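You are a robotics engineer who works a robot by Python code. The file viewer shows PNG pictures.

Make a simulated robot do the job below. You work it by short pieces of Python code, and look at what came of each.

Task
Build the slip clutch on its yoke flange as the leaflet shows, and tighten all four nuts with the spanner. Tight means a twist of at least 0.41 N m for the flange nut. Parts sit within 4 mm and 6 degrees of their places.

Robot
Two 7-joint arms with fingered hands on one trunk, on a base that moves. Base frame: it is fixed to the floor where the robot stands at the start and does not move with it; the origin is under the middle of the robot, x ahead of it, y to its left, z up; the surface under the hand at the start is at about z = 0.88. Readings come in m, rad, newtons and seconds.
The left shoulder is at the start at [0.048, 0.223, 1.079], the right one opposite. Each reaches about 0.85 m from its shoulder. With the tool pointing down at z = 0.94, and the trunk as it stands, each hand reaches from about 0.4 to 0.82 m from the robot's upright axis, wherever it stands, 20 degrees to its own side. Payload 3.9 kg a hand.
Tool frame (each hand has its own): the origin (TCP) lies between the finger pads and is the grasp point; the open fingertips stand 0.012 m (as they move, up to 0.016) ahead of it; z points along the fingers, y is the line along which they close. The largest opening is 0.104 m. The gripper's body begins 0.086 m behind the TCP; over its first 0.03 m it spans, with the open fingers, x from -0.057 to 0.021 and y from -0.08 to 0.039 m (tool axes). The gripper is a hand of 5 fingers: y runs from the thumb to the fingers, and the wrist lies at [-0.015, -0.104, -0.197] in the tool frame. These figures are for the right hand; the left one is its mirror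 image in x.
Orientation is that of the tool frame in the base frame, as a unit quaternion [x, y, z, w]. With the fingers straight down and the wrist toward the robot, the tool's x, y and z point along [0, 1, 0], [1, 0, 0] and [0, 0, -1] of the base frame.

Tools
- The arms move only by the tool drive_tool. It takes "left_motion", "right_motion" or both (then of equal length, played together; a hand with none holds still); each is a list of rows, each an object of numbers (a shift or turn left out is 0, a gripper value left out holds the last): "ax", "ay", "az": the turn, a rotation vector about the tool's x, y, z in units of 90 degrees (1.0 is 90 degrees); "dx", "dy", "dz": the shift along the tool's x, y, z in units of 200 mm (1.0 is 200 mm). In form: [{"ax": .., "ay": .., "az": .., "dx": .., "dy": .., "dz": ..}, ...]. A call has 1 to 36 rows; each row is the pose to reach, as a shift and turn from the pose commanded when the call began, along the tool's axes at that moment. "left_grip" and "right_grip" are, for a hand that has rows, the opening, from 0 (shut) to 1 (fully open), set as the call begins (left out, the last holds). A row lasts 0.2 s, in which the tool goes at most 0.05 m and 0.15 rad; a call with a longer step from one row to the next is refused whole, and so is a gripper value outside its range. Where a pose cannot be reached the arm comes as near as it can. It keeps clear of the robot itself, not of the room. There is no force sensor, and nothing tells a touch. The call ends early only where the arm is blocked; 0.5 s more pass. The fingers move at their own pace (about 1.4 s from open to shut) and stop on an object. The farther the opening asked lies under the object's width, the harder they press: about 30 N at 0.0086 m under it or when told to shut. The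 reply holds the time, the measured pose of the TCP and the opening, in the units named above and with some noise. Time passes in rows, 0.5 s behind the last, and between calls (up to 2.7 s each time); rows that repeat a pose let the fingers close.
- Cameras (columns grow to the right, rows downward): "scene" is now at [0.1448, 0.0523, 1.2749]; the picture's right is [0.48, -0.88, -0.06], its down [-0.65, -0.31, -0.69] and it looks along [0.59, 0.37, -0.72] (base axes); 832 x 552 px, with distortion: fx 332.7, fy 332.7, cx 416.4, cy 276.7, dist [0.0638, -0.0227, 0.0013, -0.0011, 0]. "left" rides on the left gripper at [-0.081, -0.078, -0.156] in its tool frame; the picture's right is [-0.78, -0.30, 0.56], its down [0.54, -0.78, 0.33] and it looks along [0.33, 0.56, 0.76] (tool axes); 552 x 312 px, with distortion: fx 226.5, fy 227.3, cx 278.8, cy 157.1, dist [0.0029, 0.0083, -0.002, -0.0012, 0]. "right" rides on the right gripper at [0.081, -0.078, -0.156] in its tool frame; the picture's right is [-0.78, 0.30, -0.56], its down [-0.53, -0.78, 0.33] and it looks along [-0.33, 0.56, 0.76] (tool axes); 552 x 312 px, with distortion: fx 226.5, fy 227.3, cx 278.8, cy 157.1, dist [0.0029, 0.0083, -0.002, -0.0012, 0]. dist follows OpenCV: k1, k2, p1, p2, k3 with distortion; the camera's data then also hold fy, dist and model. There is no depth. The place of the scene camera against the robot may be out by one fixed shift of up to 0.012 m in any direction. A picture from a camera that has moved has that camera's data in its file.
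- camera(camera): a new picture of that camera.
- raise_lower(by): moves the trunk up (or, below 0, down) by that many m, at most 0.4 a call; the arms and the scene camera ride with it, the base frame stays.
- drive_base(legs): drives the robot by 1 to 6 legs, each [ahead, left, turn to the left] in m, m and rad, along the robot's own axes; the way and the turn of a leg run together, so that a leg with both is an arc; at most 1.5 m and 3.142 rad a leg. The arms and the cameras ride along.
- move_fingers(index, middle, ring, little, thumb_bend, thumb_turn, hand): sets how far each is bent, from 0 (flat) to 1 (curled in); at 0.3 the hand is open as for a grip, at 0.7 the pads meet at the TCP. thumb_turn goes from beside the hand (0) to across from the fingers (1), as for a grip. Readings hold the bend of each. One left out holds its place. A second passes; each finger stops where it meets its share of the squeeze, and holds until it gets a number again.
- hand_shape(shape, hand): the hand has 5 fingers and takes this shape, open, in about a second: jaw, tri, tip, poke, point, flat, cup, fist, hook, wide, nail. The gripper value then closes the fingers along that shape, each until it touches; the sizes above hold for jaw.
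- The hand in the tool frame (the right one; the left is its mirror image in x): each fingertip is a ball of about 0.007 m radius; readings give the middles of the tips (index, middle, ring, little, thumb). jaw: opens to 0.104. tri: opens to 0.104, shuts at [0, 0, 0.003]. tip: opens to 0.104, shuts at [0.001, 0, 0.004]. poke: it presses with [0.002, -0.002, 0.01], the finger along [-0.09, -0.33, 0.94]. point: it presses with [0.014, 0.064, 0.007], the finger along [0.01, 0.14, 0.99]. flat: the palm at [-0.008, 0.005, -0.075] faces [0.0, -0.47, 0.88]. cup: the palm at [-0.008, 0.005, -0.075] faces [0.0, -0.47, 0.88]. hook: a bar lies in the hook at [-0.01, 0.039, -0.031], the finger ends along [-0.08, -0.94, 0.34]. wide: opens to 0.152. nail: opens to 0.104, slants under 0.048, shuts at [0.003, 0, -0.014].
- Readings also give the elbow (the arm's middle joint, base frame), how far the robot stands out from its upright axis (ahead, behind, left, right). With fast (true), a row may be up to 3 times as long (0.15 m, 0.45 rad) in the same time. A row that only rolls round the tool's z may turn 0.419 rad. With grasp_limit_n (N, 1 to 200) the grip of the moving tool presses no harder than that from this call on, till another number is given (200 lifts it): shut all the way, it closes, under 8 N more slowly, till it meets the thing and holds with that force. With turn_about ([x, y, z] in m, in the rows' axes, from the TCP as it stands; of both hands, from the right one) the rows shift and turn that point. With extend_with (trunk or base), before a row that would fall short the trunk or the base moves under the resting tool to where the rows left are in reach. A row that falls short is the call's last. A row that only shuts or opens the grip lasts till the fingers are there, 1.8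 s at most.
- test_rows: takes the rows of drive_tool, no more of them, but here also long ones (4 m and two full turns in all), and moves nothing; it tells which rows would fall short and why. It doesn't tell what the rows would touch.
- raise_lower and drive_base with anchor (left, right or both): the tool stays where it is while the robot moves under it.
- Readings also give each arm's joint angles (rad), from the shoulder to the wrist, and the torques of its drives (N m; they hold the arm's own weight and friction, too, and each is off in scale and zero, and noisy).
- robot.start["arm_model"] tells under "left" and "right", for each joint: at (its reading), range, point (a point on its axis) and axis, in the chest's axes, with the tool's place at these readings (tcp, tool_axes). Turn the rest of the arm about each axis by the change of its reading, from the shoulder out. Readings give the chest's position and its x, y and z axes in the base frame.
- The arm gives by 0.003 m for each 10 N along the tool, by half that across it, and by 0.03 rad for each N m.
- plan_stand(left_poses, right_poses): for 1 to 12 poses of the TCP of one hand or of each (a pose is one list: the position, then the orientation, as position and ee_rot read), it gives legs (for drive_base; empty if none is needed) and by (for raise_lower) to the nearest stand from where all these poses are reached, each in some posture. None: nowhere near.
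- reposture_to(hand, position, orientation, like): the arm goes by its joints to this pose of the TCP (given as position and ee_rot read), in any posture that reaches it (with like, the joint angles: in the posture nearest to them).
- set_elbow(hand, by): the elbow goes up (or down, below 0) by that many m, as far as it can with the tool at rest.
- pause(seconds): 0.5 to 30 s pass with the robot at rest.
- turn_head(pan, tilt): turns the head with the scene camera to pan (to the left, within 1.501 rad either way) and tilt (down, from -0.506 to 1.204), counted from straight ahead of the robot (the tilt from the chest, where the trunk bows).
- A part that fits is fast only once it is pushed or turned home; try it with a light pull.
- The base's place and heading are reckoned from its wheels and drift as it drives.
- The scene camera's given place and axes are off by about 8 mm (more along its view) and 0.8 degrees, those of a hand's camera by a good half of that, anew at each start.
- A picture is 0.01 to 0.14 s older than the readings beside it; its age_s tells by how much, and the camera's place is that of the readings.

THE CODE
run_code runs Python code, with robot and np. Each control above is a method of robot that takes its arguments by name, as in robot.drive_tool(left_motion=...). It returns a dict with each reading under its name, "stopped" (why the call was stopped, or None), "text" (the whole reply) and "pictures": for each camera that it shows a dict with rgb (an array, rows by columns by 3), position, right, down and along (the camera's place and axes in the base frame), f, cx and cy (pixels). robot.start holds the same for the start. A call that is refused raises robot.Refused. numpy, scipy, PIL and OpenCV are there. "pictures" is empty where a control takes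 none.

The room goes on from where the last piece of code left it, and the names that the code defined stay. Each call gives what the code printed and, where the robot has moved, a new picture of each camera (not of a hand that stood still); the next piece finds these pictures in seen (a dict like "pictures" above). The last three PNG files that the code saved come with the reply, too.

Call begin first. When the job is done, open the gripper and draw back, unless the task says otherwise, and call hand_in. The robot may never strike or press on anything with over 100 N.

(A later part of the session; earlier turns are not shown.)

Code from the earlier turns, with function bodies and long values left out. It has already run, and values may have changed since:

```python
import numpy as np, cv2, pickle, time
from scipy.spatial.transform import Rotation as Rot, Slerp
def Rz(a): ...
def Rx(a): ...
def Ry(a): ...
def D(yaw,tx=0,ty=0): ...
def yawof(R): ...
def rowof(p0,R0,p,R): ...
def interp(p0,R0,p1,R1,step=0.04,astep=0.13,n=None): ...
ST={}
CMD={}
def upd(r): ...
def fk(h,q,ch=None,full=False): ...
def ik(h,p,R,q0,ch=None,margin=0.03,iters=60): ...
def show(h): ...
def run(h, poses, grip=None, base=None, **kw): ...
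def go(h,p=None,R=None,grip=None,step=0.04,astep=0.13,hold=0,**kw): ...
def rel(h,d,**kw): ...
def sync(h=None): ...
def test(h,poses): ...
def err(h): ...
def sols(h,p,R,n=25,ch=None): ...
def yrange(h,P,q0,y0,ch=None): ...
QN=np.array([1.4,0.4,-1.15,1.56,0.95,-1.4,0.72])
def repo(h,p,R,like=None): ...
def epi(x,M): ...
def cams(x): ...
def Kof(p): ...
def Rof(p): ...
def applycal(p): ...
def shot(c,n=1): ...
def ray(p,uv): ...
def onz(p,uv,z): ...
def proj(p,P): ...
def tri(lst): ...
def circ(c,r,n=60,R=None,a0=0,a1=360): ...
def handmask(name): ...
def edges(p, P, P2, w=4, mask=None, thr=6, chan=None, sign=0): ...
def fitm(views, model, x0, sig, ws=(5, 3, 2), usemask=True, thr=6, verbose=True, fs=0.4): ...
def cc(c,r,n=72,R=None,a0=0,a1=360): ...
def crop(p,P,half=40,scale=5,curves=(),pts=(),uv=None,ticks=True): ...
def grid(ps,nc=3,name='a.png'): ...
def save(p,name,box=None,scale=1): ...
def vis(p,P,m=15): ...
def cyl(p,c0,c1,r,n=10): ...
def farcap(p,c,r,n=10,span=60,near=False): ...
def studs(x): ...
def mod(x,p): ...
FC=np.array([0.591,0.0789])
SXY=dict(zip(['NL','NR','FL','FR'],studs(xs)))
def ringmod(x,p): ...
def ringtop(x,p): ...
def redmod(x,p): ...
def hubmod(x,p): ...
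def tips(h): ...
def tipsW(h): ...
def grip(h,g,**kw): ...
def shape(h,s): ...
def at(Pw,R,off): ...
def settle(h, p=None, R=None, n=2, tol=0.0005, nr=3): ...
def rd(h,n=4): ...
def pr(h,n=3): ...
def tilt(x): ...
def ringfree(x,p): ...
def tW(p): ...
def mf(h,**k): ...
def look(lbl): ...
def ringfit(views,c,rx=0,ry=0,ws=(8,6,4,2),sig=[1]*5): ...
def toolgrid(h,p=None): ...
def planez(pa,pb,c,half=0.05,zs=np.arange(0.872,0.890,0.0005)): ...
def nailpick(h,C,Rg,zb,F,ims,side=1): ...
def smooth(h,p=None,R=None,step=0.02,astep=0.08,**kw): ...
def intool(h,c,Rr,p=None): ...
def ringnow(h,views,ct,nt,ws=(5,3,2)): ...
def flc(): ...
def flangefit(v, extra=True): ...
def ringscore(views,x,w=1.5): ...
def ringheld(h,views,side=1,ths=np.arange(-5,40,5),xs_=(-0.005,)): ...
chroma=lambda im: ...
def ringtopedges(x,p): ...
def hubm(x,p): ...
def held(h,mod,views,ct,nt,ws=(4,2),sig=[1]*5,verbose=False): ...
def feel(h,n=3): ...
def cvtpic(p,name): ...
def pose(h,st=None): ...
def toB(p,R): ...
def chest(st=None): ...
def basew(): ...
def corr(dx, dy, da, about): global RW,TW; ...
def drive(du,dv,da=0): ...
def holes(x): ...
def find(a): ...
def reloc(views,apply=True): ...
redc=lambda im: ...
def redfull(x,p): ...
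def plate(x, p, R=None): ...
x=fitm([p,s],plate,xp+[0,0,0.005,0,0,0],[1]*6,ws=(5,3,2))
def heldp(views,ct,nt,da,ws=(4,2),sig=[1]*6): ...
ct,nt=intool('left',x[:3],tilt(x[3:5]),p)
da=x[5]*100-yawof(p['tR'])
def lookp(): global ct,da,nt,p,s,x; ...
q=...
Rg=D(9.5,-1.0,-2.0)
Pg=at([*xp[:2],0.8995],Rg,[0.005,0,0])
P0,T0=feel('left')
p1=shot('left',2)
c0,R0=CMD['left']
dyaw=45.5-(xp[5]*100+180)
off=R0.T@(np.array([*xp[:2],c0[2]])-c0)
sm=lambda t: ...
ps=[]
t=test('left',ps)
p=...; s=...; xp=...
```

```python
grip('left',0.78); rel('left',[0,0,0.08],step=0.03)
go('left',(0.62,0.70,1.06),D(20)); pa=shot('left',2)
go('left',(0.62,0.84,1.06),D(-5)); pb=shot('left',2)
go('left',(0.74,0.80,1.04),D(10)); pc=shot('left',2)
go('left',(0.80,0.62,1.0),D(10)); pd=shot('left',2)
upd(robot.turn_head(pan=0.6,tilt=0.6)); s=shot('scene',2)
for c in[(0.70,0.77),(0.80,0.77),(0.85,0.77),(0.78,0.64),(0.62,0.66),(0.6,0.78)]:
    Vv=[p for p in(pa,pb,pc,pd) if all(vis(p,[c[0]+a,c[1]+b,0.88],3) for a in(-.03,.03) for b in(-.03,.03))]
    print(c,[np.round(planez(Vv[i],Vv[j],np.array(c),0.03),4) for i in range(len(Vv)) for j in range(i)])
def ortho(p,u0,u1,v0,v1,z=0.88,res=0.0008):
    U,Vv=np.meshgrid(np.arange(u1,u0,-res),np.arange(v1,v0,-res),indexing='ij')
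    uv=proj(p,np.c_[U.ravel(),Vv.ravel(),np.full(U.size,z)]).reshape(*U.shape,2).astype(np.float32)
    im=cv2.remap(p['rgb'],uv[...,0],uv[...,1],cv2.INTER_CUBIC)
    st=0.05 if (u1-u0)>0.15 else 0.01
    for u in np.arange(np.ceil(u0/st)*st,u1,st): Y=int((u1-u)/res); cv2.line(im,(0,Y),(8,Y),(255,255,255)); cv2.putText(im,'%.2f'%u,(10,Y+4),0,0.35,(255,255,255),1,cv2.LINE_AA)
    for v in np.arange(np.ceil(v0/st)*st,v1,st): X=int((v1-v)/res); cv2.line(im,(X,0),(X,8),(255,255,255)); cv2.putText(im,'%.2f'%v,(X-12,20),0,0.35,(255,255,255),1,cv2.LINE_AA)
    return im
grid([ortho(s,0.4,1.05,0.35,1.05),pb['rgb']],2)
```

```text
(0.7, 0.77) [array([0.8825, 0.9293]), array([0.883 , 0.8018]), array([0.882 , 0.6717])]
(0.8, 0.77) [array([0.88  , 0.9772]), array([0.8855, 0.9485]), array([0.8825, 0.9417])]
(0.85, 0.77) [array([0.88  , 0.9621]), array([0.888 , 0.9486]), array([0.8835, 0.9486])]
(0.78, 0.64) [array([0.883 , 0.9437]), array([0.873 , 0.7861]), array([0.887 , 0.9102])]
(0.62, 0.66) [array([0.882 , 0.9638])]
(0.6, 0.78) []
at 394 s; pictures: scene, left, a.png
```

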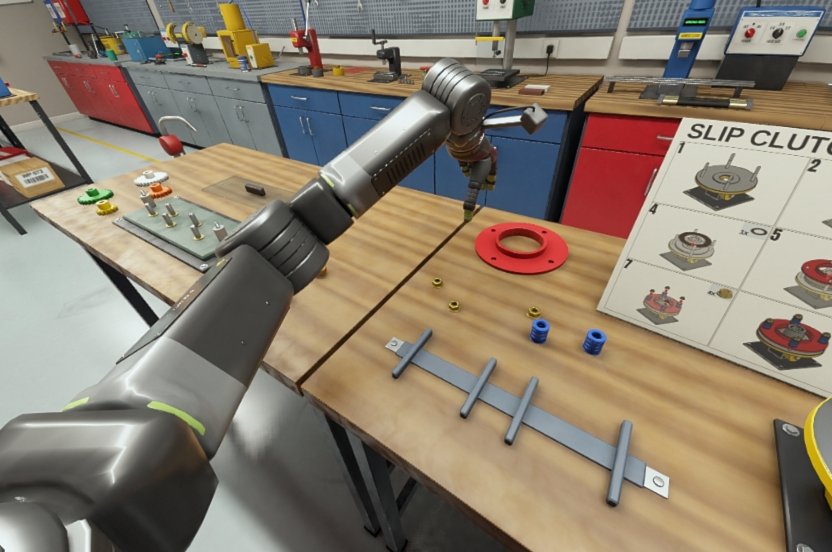

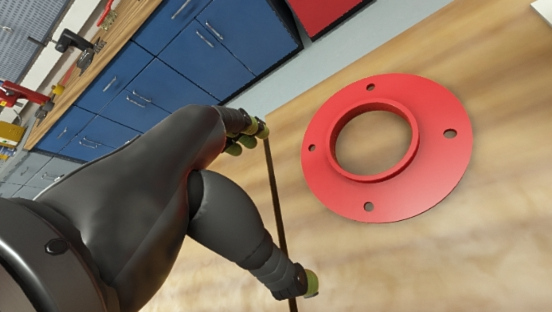

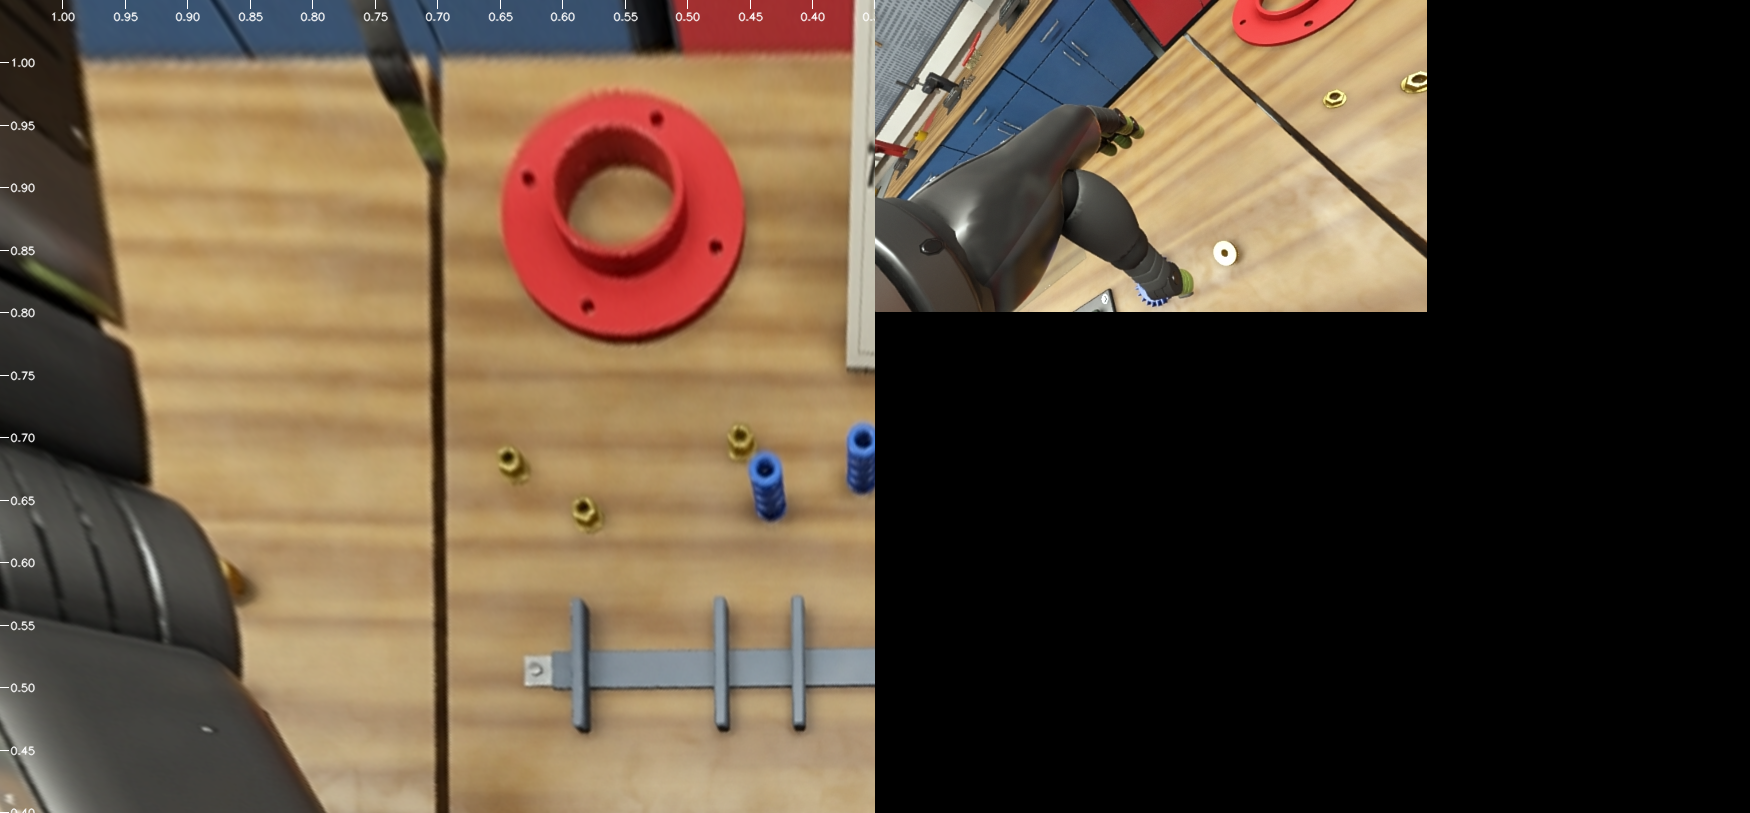

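```python
xp=fitm([pd],plate,[0.87,0.547,0.887,0,0,-1.103],[1,1,1e-5,1e-5,1e-5,1],ws=(6,4,2))
Rg=D(9.5,-1.0,-2.0)
Pg=at([*xp[:2],0.8985],Rg,[0.005,0,0])
go('left',Pg+[0,0,0.03],Rg); settle('left')
go('left',CMD['left'][0]+Pg-pose('left')[0],Rg,step=0.008); settle('left',Pg,Rg); pr('left'); P0,T0=feel('left')
grip('left',0.62,grasp_limit_n=18,hold=4); pr('left')
def slide(tgt,dyaw):
    global xp,p
    c0,R0=CMD['left']; off=R0.T@(np.array([*xp[:2],c0[2]])-c0); R=Rz(dyaw)@R0
    smooth('left',np.array([*tgt,c0[2]])-R@off,R,step=0.012); P,T=feel('left')
    p=shot('left',2); xp=fitm([p],plate,[*tgt,0.887,0,0,xp[5]+dyaw/100],[1,1,1e-5,1e-5,1e-5,1],ws=(8,6,4,2)); pr('left',1); print((T-T0).round(1))
    return np.linalg.norm(xp[:2]-tgt)<0.012
ok=slide((0.855,0.595),-8) and slide((0.85,0.63),-4)
grid([crop(p,xp[:3],(150,120),2,[np.vstack([c[0] for c in plate(xp,p)])])])
```

```text
fit [ 0.8714  0.5476  0.887   0.     -0.     -1.1008] n 144 med 0.24 in 0.94
left p [0.8723 0.5415 0.8978] yaw 9.6 z [ 0.0307 -0.0316] w 0.1190 tips [[-5.7, 66.2, -1.7], [11.4, 66.1, 0.6], [27.6, 65.8, -4.0], [0.1, -65.8, -3.6]] err [ 1.4 -1.1  0.1]
left p [0.8727 0.5422 0.8984] yaw 9.4 z [ 0.0263 -0.0328] w 0.0951 tips [[-5.8, 52.7, 4.3], [10.9, 54.3, 4.1], [28.0, 49.8, -0.1], [-0.7, -59.8, 1.1]] err [ 1.8 -0.4  0.7]
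fit [ 0.8545  0.5893  0.887   0.     -0.     -1.1476] n 74 med 0.21 in 0.92
left p [0.8549 0.5863 0.8999] yaw 1.2 z [ 0.0247 -0.039 ] w 0.0974 tips [[-7.3, 53.6, 2.9], [9.8, 54.2, 3.7], [27.0, 48.6, 0.5], [-1.2, -59.0, 2.1]] err [ 1.2 -3.8  2.2]
[-1.6  3.3 -0.3 -2.2 -0.6 -0.6 -0.3]
fit [ 0.85    0.63    0.887  -0.      0.     -1.1887] n 76 med 0.32 in 0.89
left p [0.8514 0.6288 0.9002] yaw -2.4 z [ 0.0151 -0.0384] w 0.0974 tips [[-7.3, 53.6, 2.9], [9.8, 54.2, 3.7], [27.0, 48.6, 0.5], [-0.4, -59.8, 1.8]] err [ 2.  -2.2  2.5]
[-2.3  4.4 -0.4 -1.1 -0.7 -0.2 -0.2]
at 405 s; pictures: scene, left, a.png
```

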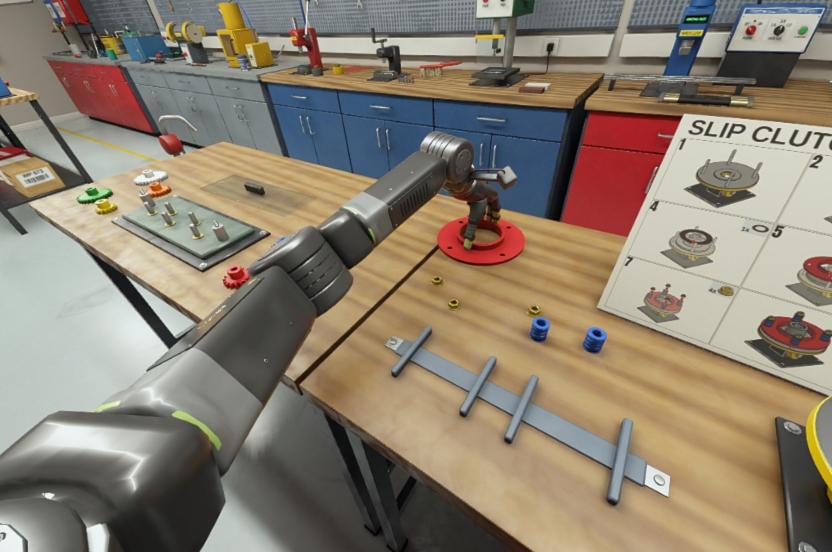

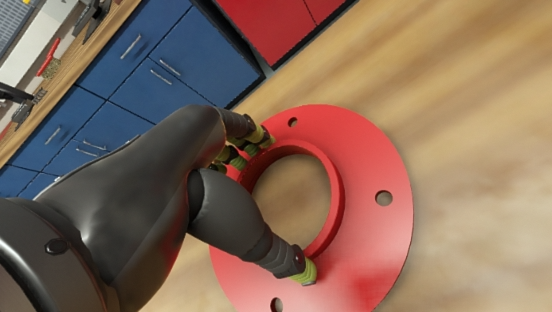

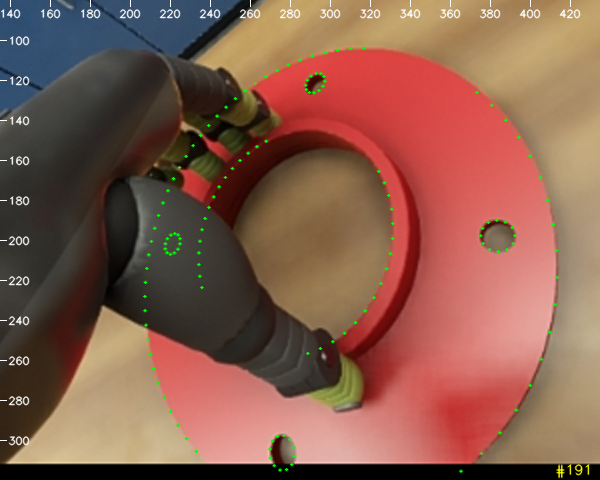

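```python
ok=slide((0.83,0.70),-7) and slide((0.80,0.765),-6) and slide((0.74,0.768),-134.5-xp[5]*100) and slide((0.69,0.765),-134.5-xp[5]*100)
print(ok)
s=shot('scene',2)
c,C=chest()
for ub in(0.09,0.11):
  for nm,Pc in(('pick',(0.69,0,0.90)),('lift',(0.69,0,0.96)),('up',(0.64,0,1.07))):
    ch=(np.array([ub,0,1.105]),Ry(6))
    q,e=ik('left',np.array(Pc)+[0,0.049,0],D(-90),QN,ch,iters=200); print(ub,nm,q.round(2),round(e,4),fk('left',q,ch,True)[2][3].round(2))
```

```text
fit [ 0.8307  0.7015  0.887   0.     -0.     -1.2582] n 75 med 0.31 in 0.81
left p [0.8319 0.6987 0.9003] yaw -9.3 z [ 0.0121 -0.042 ] w 0.0952 tips [[-6.2, 53.8, 2.8], [9.8, 54.2, 3.7], [25.6, 48.8, -0.1], [-0.4, -59.8, 1.8]] err [ 2.4 -2.2  2.6]
[-3.2  4.2 -0.5 -1.7 -0.4 -0.4 -0.2]
fit [ 0.7999  0.7619  0.887  -0.      0.     -1.318 ] n 76 med 0.19 in 0.92
left p [0.8015 0.7615 0.9   ] yaw -15.7 z [ 0.009  -0.0453] w 0.0976 tips [[-6.2, 53.8, 2.8], [11.5, 53.4, 4.4], [27.2, 48.9, -0.1], [0.2, -58.7, 2.0]] err [ 2.8 -3.   2.3]
[-4.9  5.4 -1.3 -1.7 -0.5 -0.6 -0.2]
fit [ 0.742   0.7739  0.887   0.     -0.     -1.3427] n 73 med 0.27 in 0.78
left p [0.7418 0.7721 0.9005] yaw -18.1 z [ 0.0124 -0.0409] w 0.0964 tips [[-4.9, 54.1, 2.8], [11.5, 53.4, 4.4], [26.8, 50.6, 0.1], [1.6, -58.7, 2.0]] err [2.9 1.4 2.8]
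[-8.3  4.8 -0.6 -1.2  0.5 -1.4  0. ]
fit [ 0.6886  0.7675  0.887   0.     -0.     -1.3443] n 75 med 0.28 in 0.93
left p [0.69   0.764  0.9006] yaw -18.7 z [ 0.0069 -0.0437] w 0.0977 tips [[-4.9, 54.1, 2.8], [11.5, 53.4, 4.4], [26.8, 50.6, 0.1], [-0.8, -58.6, 2.1]] err [3.1 2.2 2.9]
[-11.    7.    1.   -1.1   0.8  -1.1   0. ]
True
0.09 pick [ 1.45  0.28 -1.06  0.94  1.67 -1.43 -0.99] 0.0001 [0.44 0.3  1.04]
0.09 lift [ 1.55  0.27 -1.02  0.92  1.68 -1.52 -0.94] 0.0 [0.45 0.29 1.07]
0.09 up [ 1.68  0.32 -0.95  1.12  1.75 -1.65 -0.7 ] 0.0001 [0.45 0.31 1.11]
0.11 pick [ 1.42  0.34 -1.06  1.09  1.67 -1.42 -0.91] 0.0 [0.46 0.31 1.03]
0.11 lift [ 1.52  0.32 -1.03  1.07  1.69 -1.5  -0.86] 0.0 [0.46 0.31 1.06]
0.11 up [ 1.65  0.37 -0.94  1.24  1.76 -1.64 -0.63] 0.0 [0.46 0.32 1.11]
at 414 s; pictures: scene, left
```

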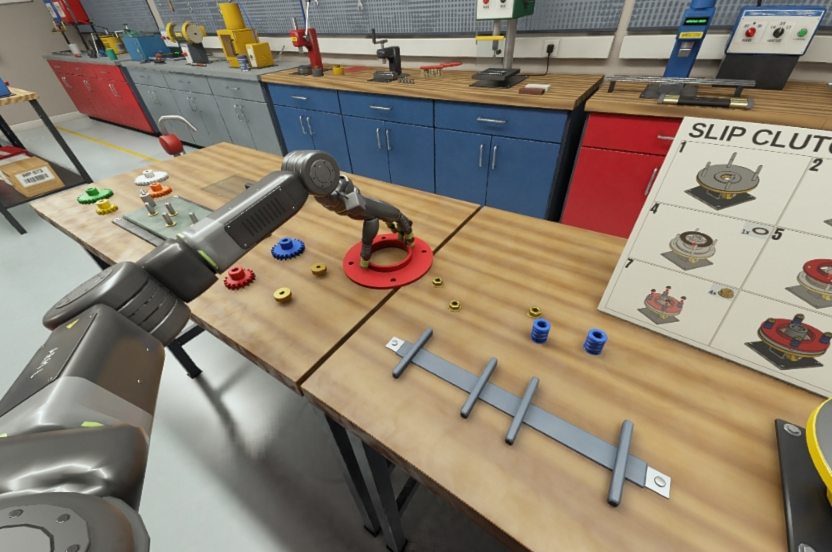

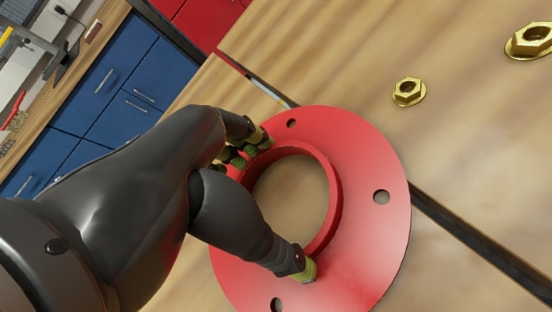

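```python
grip('left',0.8,hold=2); rel('left',[0,0,0.05],step=0.015); go('left',(0.62,0.60,1.08),D(-30)); shape('left','tri'); grip('left',0.25)
go('right',(0.50,0.02,1.14),D(20)); grip('right',0.25)
drive(-0.035,0); b=basew(); drive(0.085-b[0],0.7675-b[1],-b[2])
upd(robot.turn_head(pan=0.0,tilt=0.65))
go('left',(0.66,0.93,1.02),D(-70)); go('right',(0.66,0.605,1.02),D(70)); show('left'); show('right')
vs=[shot('left',2),shot('right',2),shot('scene',2)]
for v in vs: fitm([v],plate,[0.6886,0.7675,0.887,0,0,0.456],[1,1,1e-5,1e-5,1e-5,1],ws=(8,5,3,2))
```

```text
drive None [ 0.0923  0.3096 -0.0064]
drive None [ 0.0794  0.7635 -0.0034]
left p [0.6595 0.9283 1.0189] yaw -70.2 z [-0.0002  0.006  -1.    ] w 0.0268 q [ 1.48  0.56 -0.81  1.29  1.55 -1.6  -0.55] elb [0.403 1.153 1.064]
right p [0.6587 0.6026 1.02  ] yaw 69.9 z [-0.0025 -0.0013 -1.    ] w 0.0246 q [ 1.49  0.57 -0.83  1.28  1.58 -1.59 -0.56] elb [0.401 0.385 1.064]
fit [ 0.6892  0.7727  0.887  -0.     -0.      0.4544] n 123 med 0.16 in 0.81
fit [ 0.6881  0.7742  0.887  -0.      0.      0.4556] n 125 med 0.15 in 0.85
fit [ 0.6888  0.7727  0.887  -0.     -0.      0.4556] n 136 med 0.19 in 0.93
at 437 s; pictures: scene, right, left
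```

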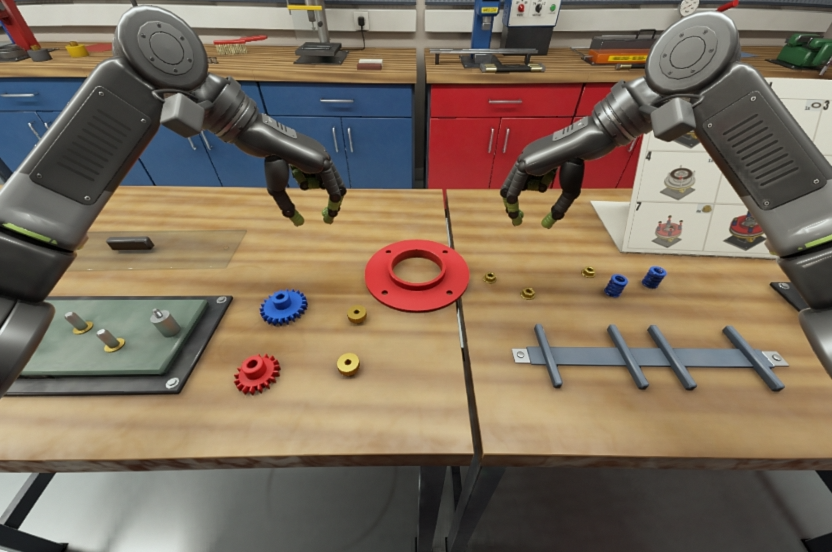

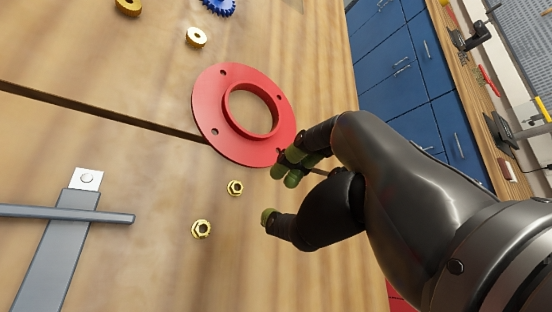

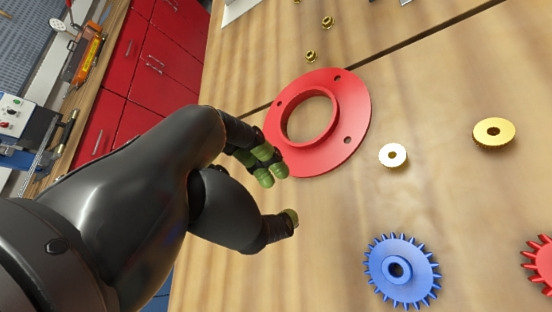

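```python
lib='''
def run2(PL,PR,gl=None,gr=None,**kw):
    for i in range(0,len(PL),36):
        a={}
        for h,ps,g in(('left',PL[i:i+36],gl),('right',PR[i:i+36],gr)):
            a[h+'_motion']=[rowof(*CMD[h],p,R) for p,R in ps]
            if g is not None: a[h+'_grip']=float(g)
        r=upd(robot.drive_tool(**a,**kw))
        for h,ps in(('left',PL[i:i+36]),('right',PR[i:i+36])): CMD[h]=(np.array(ps[-1][0]),ps[-1][1])
        if r['stopped'] or 'short' in r['text']:
            print('STOP',r['stopped'],[l for l in r['text'].split(chr(10)) if 'short' in l or 'block' in l]); sync(); r['bad']=True; return r
    return r
def go2(L,Rr,step=0.02,astep=0.08,hold=0,**kw):
    n=2
    for h,(p,R) in(('left',L),('right',Rr)):
        p0,R0=CMD[h]; n=int(max(n,np.ceil(1.5*np.linalg.norm(p-p0)/step),np.ceil(1.5*np.linalg.norm(Rot.from_matrix(R0.T@R).as_rotvec())/astep)))
    t=np.arange(1,n+1)/n; t=np.r_[t*t*(3-2*t),np.ones(hold)]; out=[]
    for h,(p,R) in(('left',L),('right',Rr)):
        p0,R0=CMD[h]; rv=Rot.from_matrix(R0.T@R).as_rotvec(); out.append([(p0+(p-p0)*a,R0@Rot.from_rotvec(rv*a).as_matrix()) for a in t])
    return run2(*out,**kw)
def move2(d,rv=(0,0,0),about=None,**kw):
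    Rc=Rot.from_rotvec(rv).as_matrix(); ab=(CMD['left'][0]+CMD['right'][0])/2 if about is None else np.array(about)
    return go2(*[(Rc@(CMD[h][0]-ab)+ab+np.array(d),Rc@CMD[h][1]) for h in('left','right')],**kw)
'''
open('lib5.py','w').write(lib); exec(lib)
PC=np.array([0.6887,0.7731,0.887])
RL=D(-90,-5); RR=D(90,-5); print(RL[:,1],RR[:,1])
def pair(z,sep): return (np.array([PC[0],PC[1]+sep/2,z]),RL),(np.array([PC[0],PC[1]-sep/2,z]),RR)
go2(*pair(0.96,0.16),gl=0.17,gr=0.17)
ims=[]
for sep in(0.13,0.115):
    r=go2(*pair(0.96,sep),step=0.01); s=shot('scene',2); ims.append(crop(s,[*PC[:2],0.99],(90,60),5,pts=list(tipsW('left')[[0,4]])+list(tipsW('right')[[0,4]]))); pr('left',1); pr('right',1)
    if r.get('bad'): break
grid(ims,2)
L,Rr=pair(0.96,0.098)
print(robot.test_rows(left_motion=[rowof(*CMD['left'],*L)],right_motion=[rowof(*CMD['right'],*Rr)])['text'])
```

```text
[ 0.     -0.9962  0.0872] [0.     0.9962 0.0872]
left p [0.6864 0.8368 0.9593] yaw -90.0 z [-0.0002 -0.0847] w 0.0156 tips [[-9.4, 16.4, 3.3], [8.4, 15.5, 4.1], [24.7, -7.4, -56.1], [0.1, -16.9, 3.1]] err [-2.3 -1.3 -0.7]
right p [0.6891 0.7054 0.9603] yaw 89.6 z [-0.0029  0.0893] w 0.0180 tips [[9.4, 15.1, 3.5], [-9.6, 15.9, 2.7], [-25.3, -7.3, -55.1], [-0.4, -17.3, 2.3]] err [ 0.4 -2.7  0.3]
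left p [0.6877 0.8272 0.9597] yaw -90.0 z [-0.0002 -0.0847] w 0.0156 tips [[-9.4, 16.4, 3.3], [8.4, 15.5, 4.1], [24.7, -7.4, -56.1], [0.1, -16.9, 3.1]] err [-1.  -3.4 -0.3]
right p [0.6892 0.7129 0.9588] yaw 89.6 z [-0.0006  0.091 ] w 0.0180 tips [[9.4, 15.1, 3.5], [-9.6, 15.9, 2.7], [-25.3, -7.3, -55.1], [-0.4, -17.3, 2.3]] err [ 0.5 -2.7 -1.2]
every row is in reach
left fingertips at the last pose, as now bent (base frame): [[0.422, 0.964, 0.957], [0.439, 0.97, 0.957], [0.447, 1.001, 1.014], [0.458, 1.006, 1.02], [0.421, 0.999, 0.955]]
right fingertips at the last pose, as now bent (base frame): [[0.442, 0.901, 0.957], [0.459, 0.907, 0.959], [0.482, 0.885, 1.014], [0.494, 0.886, 1.021], [0.46, 0.873, 0.956]]
at 442 s; pictures: scene, right, left, a.png
```

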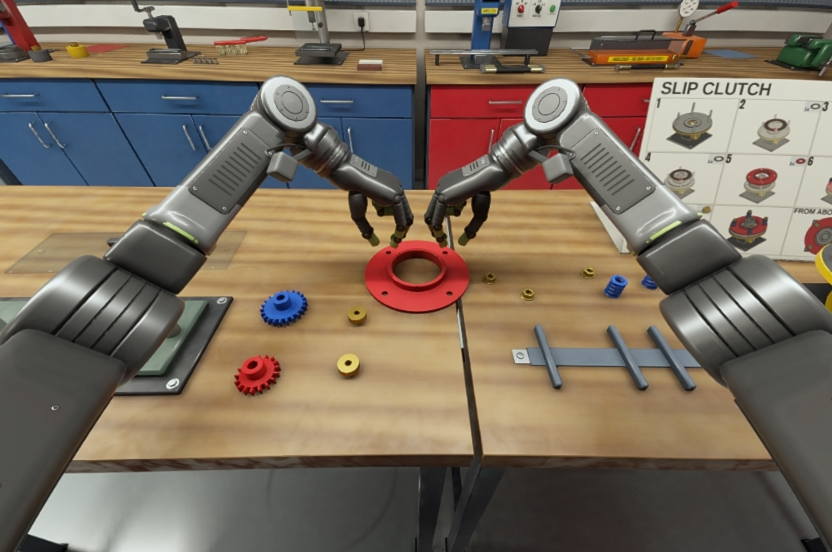

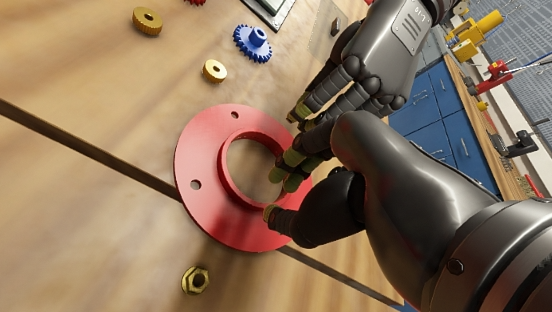

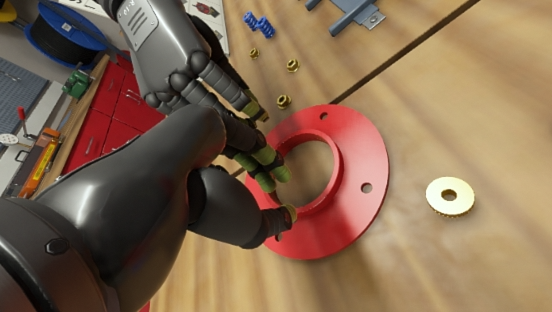

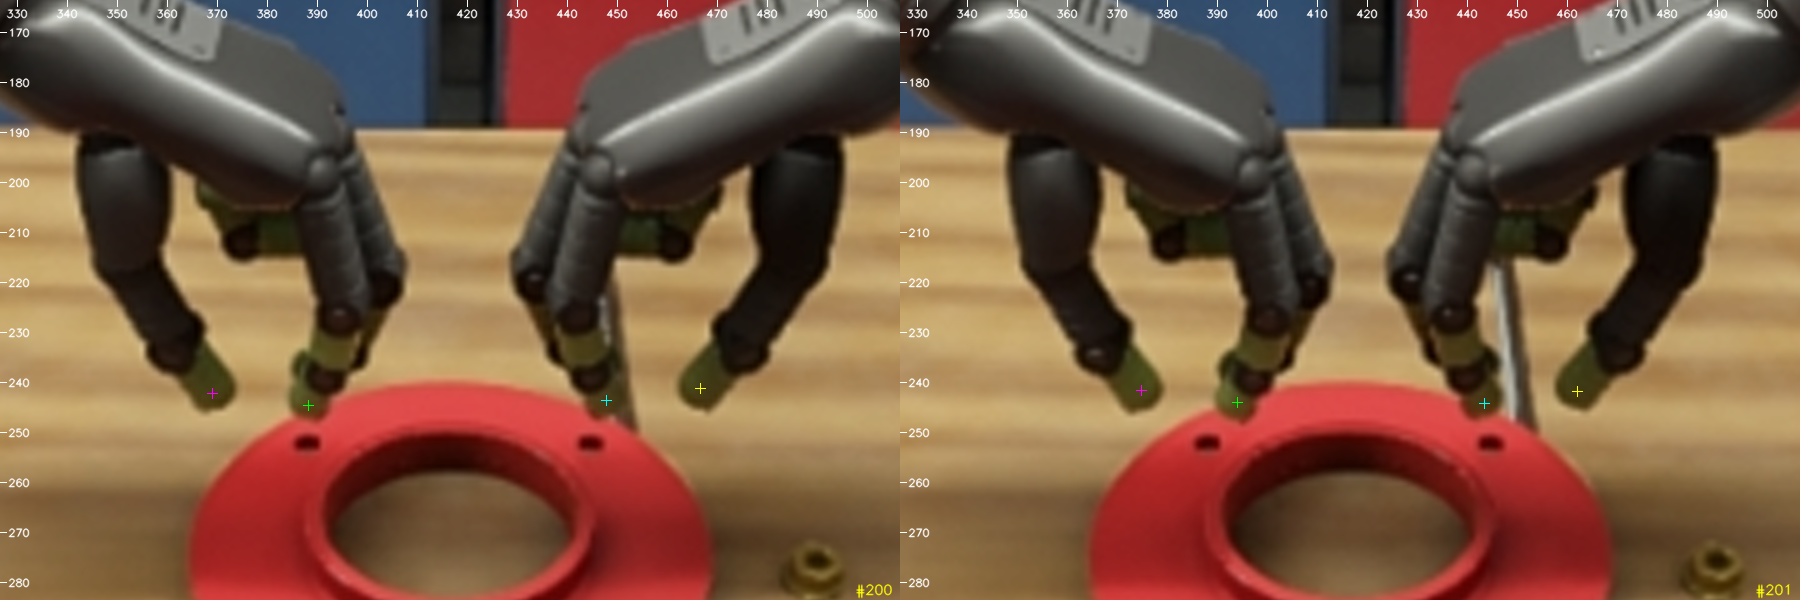

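```python
def settle2(L,Rr,n=2):
    for i in range(n):
        new=[]
        for h,(p,R) in(('left',L),('right',Rr)):
            T,W,pm,Rm=rd(h,3); new.append((CMD[h][0]+p-pm,R@Rm.T@CMD[h][1]))
        go2(*new)
def feel2(n=3):
    T=[];ps=[]
    for k in range(n):
        upd(robot.camera(camera='left')); T.append([ST['left_joint torques'][0],ST['right_joint torques'][0]]); ps.append([pose('left')[0],pose('right')[0]])
    return np.mean(ps,0),np.mean(T,0)
go2(*pair(0.925,0.112),gl=0.15,gr=0.15); settle2(*pair(0.92,0.106))
vs=[shot('left',2),shot('right',2),shot('scene',2)]
xs_=[fitm([v],plate,[*PC,0,0,0.456],[1,1,1e-5,1e-5,1e-5,1],ws=(4,3,2)) for v in vs]
settle2(*pair(0.915,0.103),1); move2((0,0,-0.012),step=0.004); settle2(*pair(0.901,0.103),1); pr('left'); pr('right')
P0,T0=feel2(); act={'left':True,'right':True}
for i in range(7):
    go2(*[(CMD[h][0]-[0,0,0.001*act[h]],CMD[h][1]) for h in('left','right')]); P,T=feel2(); print(P[:,2],(T-T0).round(1))
    for j,h in enumerate(('left','right')):
        if T[j]-T0[j]<-1.0: act[h]=False
    if not any(act.values()): break
vs=[shot('left',2),shot('right',2),shot('scene',2)]
grid([crop(vs[0],None,(75,60),4,uv=(285,180)),crop(vs[2],PC+[0,0,0.02],(60,48),5),crop(vs[1],None,(75,60),4,uv=(272,180))])
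pr('left'); pr('right')
```

```text
fit [ 0.6874  0.7735  0.887  -0.      0.      0.4553] n 64 med 0.14 in 0.89
fit [0.6891 0.775  0.887  0.     0.     0.4587] n 76 med 0.37 in 0.74
fit [ 0.6888  0.7726  0.887  -0.     -0.      0.4557] n 125 med 0.20 in 0.85
left p [0.688  0.8257 0.9024] yaw -90.2 z [-0.004  -0.0822] w 0.0145 tips [[-8.5, 15.0, 4.4], [9.3, 15.3, 4.1], [24.7, -7.4, -56.1], [-0.1, -16.0, 3.7]] err [-1.8 -1.4 -0.9]
right p [0.6892 0.7227 0.9008] yaw 89.6 z [0.0014 0.0907] w 0.0163 tips [[9.4, 15.1, 3.5], [-8.5, 15.0, 4.2], [-25.3, -7.3, -55.1], [0.0, -14.8, 2.4]] err [ 0.4 -0.9  0.3]
[0.9018 0.9004] [-0.  -0.6]
[0.9014 0.8996] [-0.8 -1.7]
[0.9014 0.8995] [-1.1 -1.4]
left p [0.6887 0.8259 0.9014] yaw -90.1 z [-0.0002 -0.0848] w 0.0151 tips [[-8.5, 15.0, 4.4], [9.3, 15.3, 4.1], [24.7, -7.4, -56.1], [-0.1, -14.9, 2.9]] err [-1.1 -1.2  1.1]
right p [0.6878 0.7211 0.8995] yaw 89.6 z [0.0011 0.0887] w 0.0169 tips [[9.4, 15.1, 3.5], [-8.5, 15.0, 4.2], [-25.3, -7.3, -55.1], [-0.1, -15.6, 3.4]] err [-1.  -2.5  1. ]
at 451 s; pictures: scene, right, left, a.png
```

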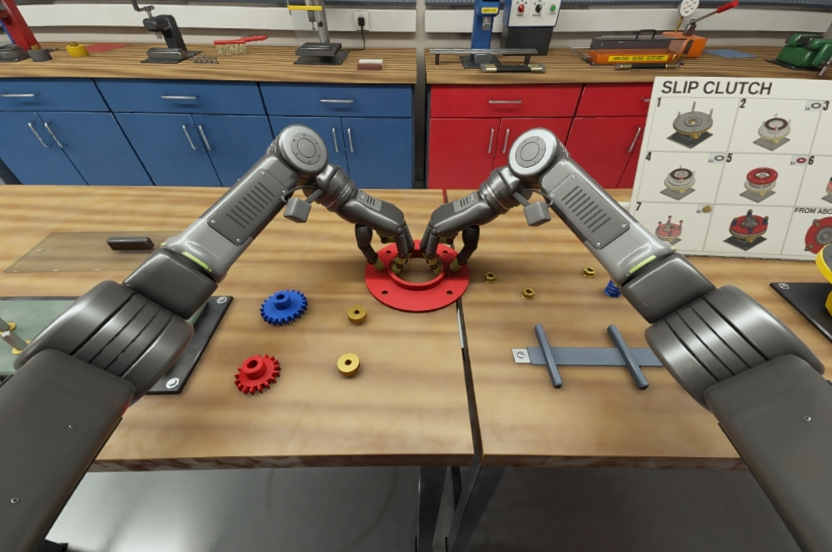

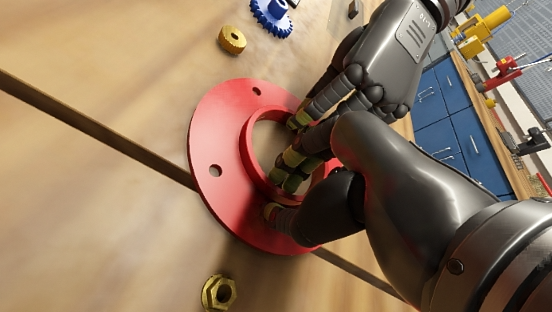

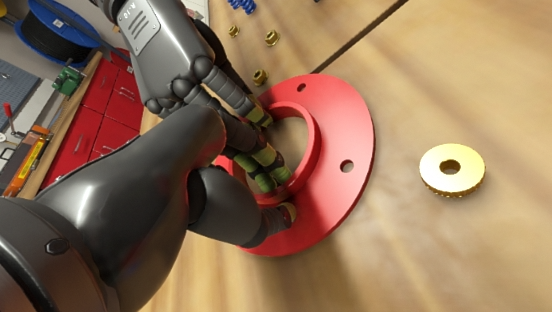

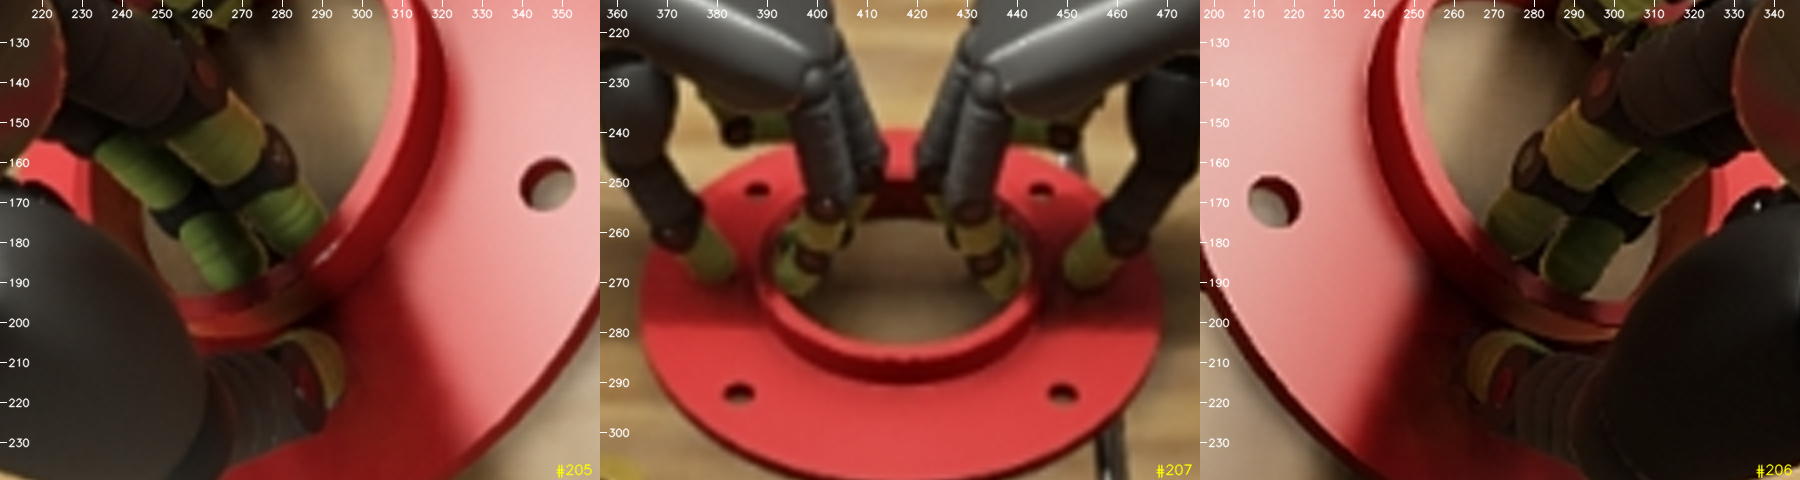

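```python
go2((CMD['left'][0]+[0,-0.0025,0],CMD['left'][1]),(CMD['right'][0]+[0,0.002,0],CMD['right'][1]),gl=0,gr=0,hold=5,grasp_limit_n=40); pr('left'); pr('right')
def look2(x0,ws=(5,3,2),n=2):
    global vs
    vs=[shot('left',n),shot('right',n),shot('scene',n)]
    x=fitm(vs,plate,x0,[1]*6,ws=ws,verbose=False); mid=(vs[0]['tp']+vs[1]['tp'])/2
    print('plate',x,'rel',((x[:3]-mid)*1000).round(1),'L-R',((vs[0]['tp']-vs[1]['tp'])*1000).round(1),'w',ST['left_width'],ST['right_width']); return x
x=look2([*PC,0,0,0.456]); P0,T0=feel2()
for i in range(3):
    move2((0,0,0.005),step=0.003); P,T=feel2(); print(P[:,2],(T-T0).round(1))
x=look2(x+[0,0,0.009,0,0,0])
robot.pause(seconds=10); x=look2(x)
robot.pause(seconds=10); x=look2(x)
grid([crop(v,x[:3],hf,sc,[np.vstack([c[0] for c in plate(x,v)])]) for v,hf,sc in((vs[0],(120,100),2.5),(vs[2],(60,50),5),(vs[1],(120,100),2.5))])
```

```text
left p [0.6902 0.823  0.8998] yaw -90.1 z [-0.0002 -0.0848] w 0.0001 tips [[-10.3, 6.6, 4.4], [8.5, 8.1, 2.9], [24.7, -6.2, -63.3], [0.3, -6.3, 2.4]] err [ 0.4 -1.5 -0.5]
right p [0.6877 0.7229 0.8987] yaw 89.8 z [-0.005   0.0896] w 0.0055 tips [[6.7, 8.4, 3.3], [-14.5, 9.6, 3.1], [-25.6, -7.6, -63.3], [-1.8, -6.0, 1.8]] err [-1.1 -2.7  0.2]
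plate [ 0.6884  0.7731  0.887  -0.0007 -0.      0.4549] rel [ -0.5   0.1 -12.2] L-R [  2.5 100.1   1.1] w 0.0001 0.0055
[0.9012 0.9001] [5.7 4.1]
[0.9069 0.9085] [5.5 4.2]
[0.913  0.9131] [5.2 4. ]
plate [ 0.689   0.7731  0.9017 -0.0091 -0.0165  0.4698] rel [ -0.4   1.5 -11.4] L-R [ 0.6 99.8 -0.1] w 0.0 0.0051
plate [ 0.6887  0.7731  0.9011 -0.0087 -0.0194  0.4686] rel [ -0.7   1.6 -12. ] L-R [ 0.6 99.8 -0.1] w 0.0 0.0051
plate [ 0.6901  0.7732  0.9009 -0.0068 -0.036   0.459 ] rel [  0.7   1.7 -12.2] L-R [ 0.6 99.8 -0.1] w 0.0 0.0051
at 476 s; pictures: scene, right, left, a.png
```

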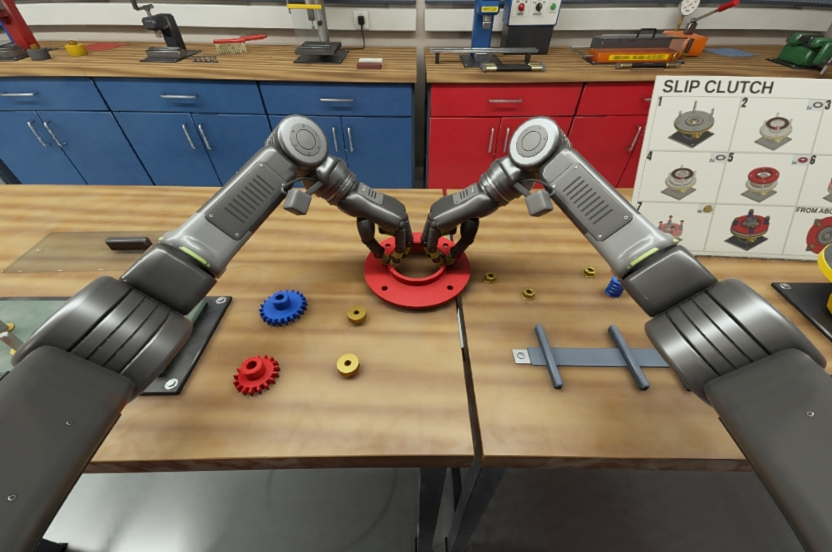

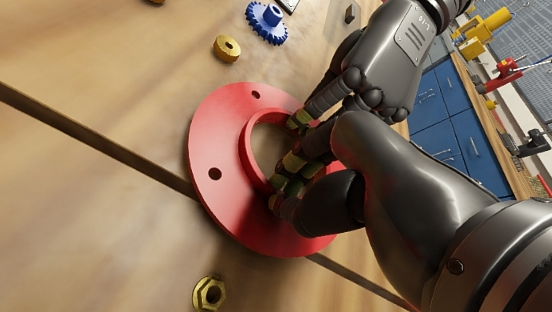

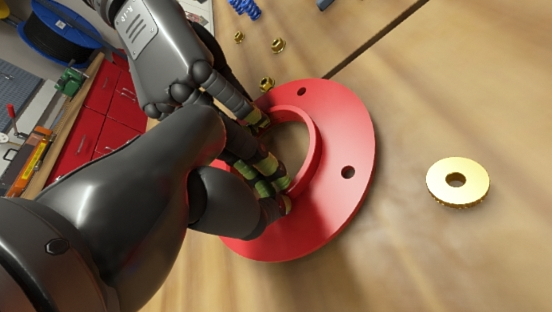

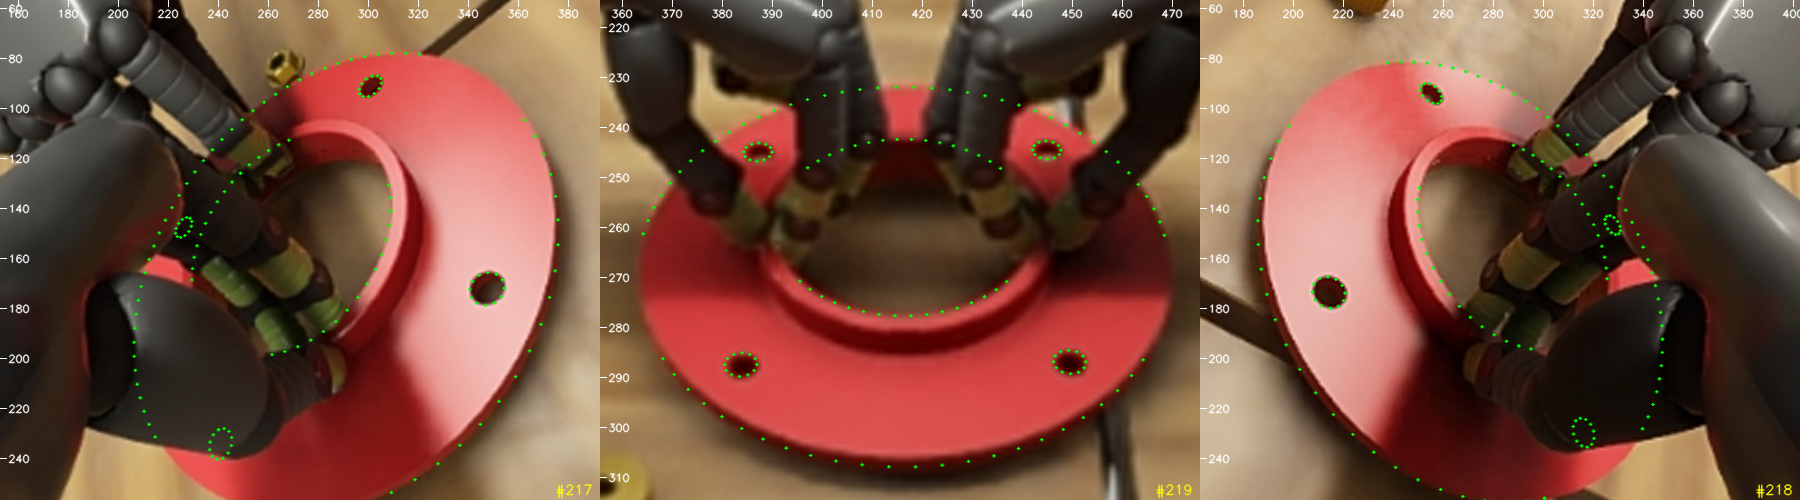

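```python
def follow(x,d): return x+np.r_[d,0,0,0]
def mid(): return (pose('left')[0]+pose('right')[0])/2
m0=mid(); move2((-0.03,0,0.05),step=0.012); x=look2(follow(x,mid()-m0),n=1)
m0=mid(); drive(-0.05,-0.30); x=look2(follow(x,mid()-m0),n=1,ws=(6,4,2))
ok=(x[2]-mid()[2])>-0.0145
if ok:
    m0=mid(); move2((FC[0]-x[0],0,1.055-x[2]),step=0.015); x=look2(follow(x,mid()-m0),n=1)
    ok=(x[2]-mid()[2])>-0.0145
if ok:
    m0=mid(); drive(FC[0]-x[0],FC[1]-x[1]); vs=[shot('left',1),shot('right',1),shot('scene',2)]; reloc(vs); x=look2(follow(x,mid()-m0),ws=(6,4,2))
grid([crop(v,x[:3]-[0,0,0.03],hf,sc,[np.vstack([c[0] for c in plate(x,v)]),flc()[1],np.vstack([circ([*c,1.0287],0.004,10) for c in SXY.values()])]) for v,hf,sc in((vs[0],(120,100),2.5),(vs[2],(75,62),4),(vs[1],(120,100),2.5))])
```

```text
plate [ 0.6599  0.7736  0.9514  0.0086 -0.045   0.4561] rel [  1.2   0.4 -12.8] L-R [-1.8 99.7  1.2] w 0.0004 0.0048
drive None [ 0.0304  0.4667 -0.0044]
plate [ 0.6087  0.4702  0.9513  0.0038 -0.041   0.4478] rel [  0.8   0.8 -12.5] L-R [ 0.6 98.   1. ] w 0.0004 0.0043
plate [ 0.5907  0.4706  1.0555  0.0184 -0.0543  0.4431] rel [  0.    1.  -11.3] L-R [ 2.5 98.2  2.5] w 0.0003 0.0048
drive None [ 0.0283  0.0623 -0.0114]
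reloc mm [2.5297 1.0777] deg 0.22287897241345678 [7, 25, 87] 0.2890756350299455
plate [ 0.593   0.0665  1.0548  0.0134 -0.0468  0.4365] rel [ -0.7   1.5 -12.8] L-R [ 2.6 97.9  1.7] w 0.0002 0.0038
at 485 s; pictures: scene, right, left, a.png
```

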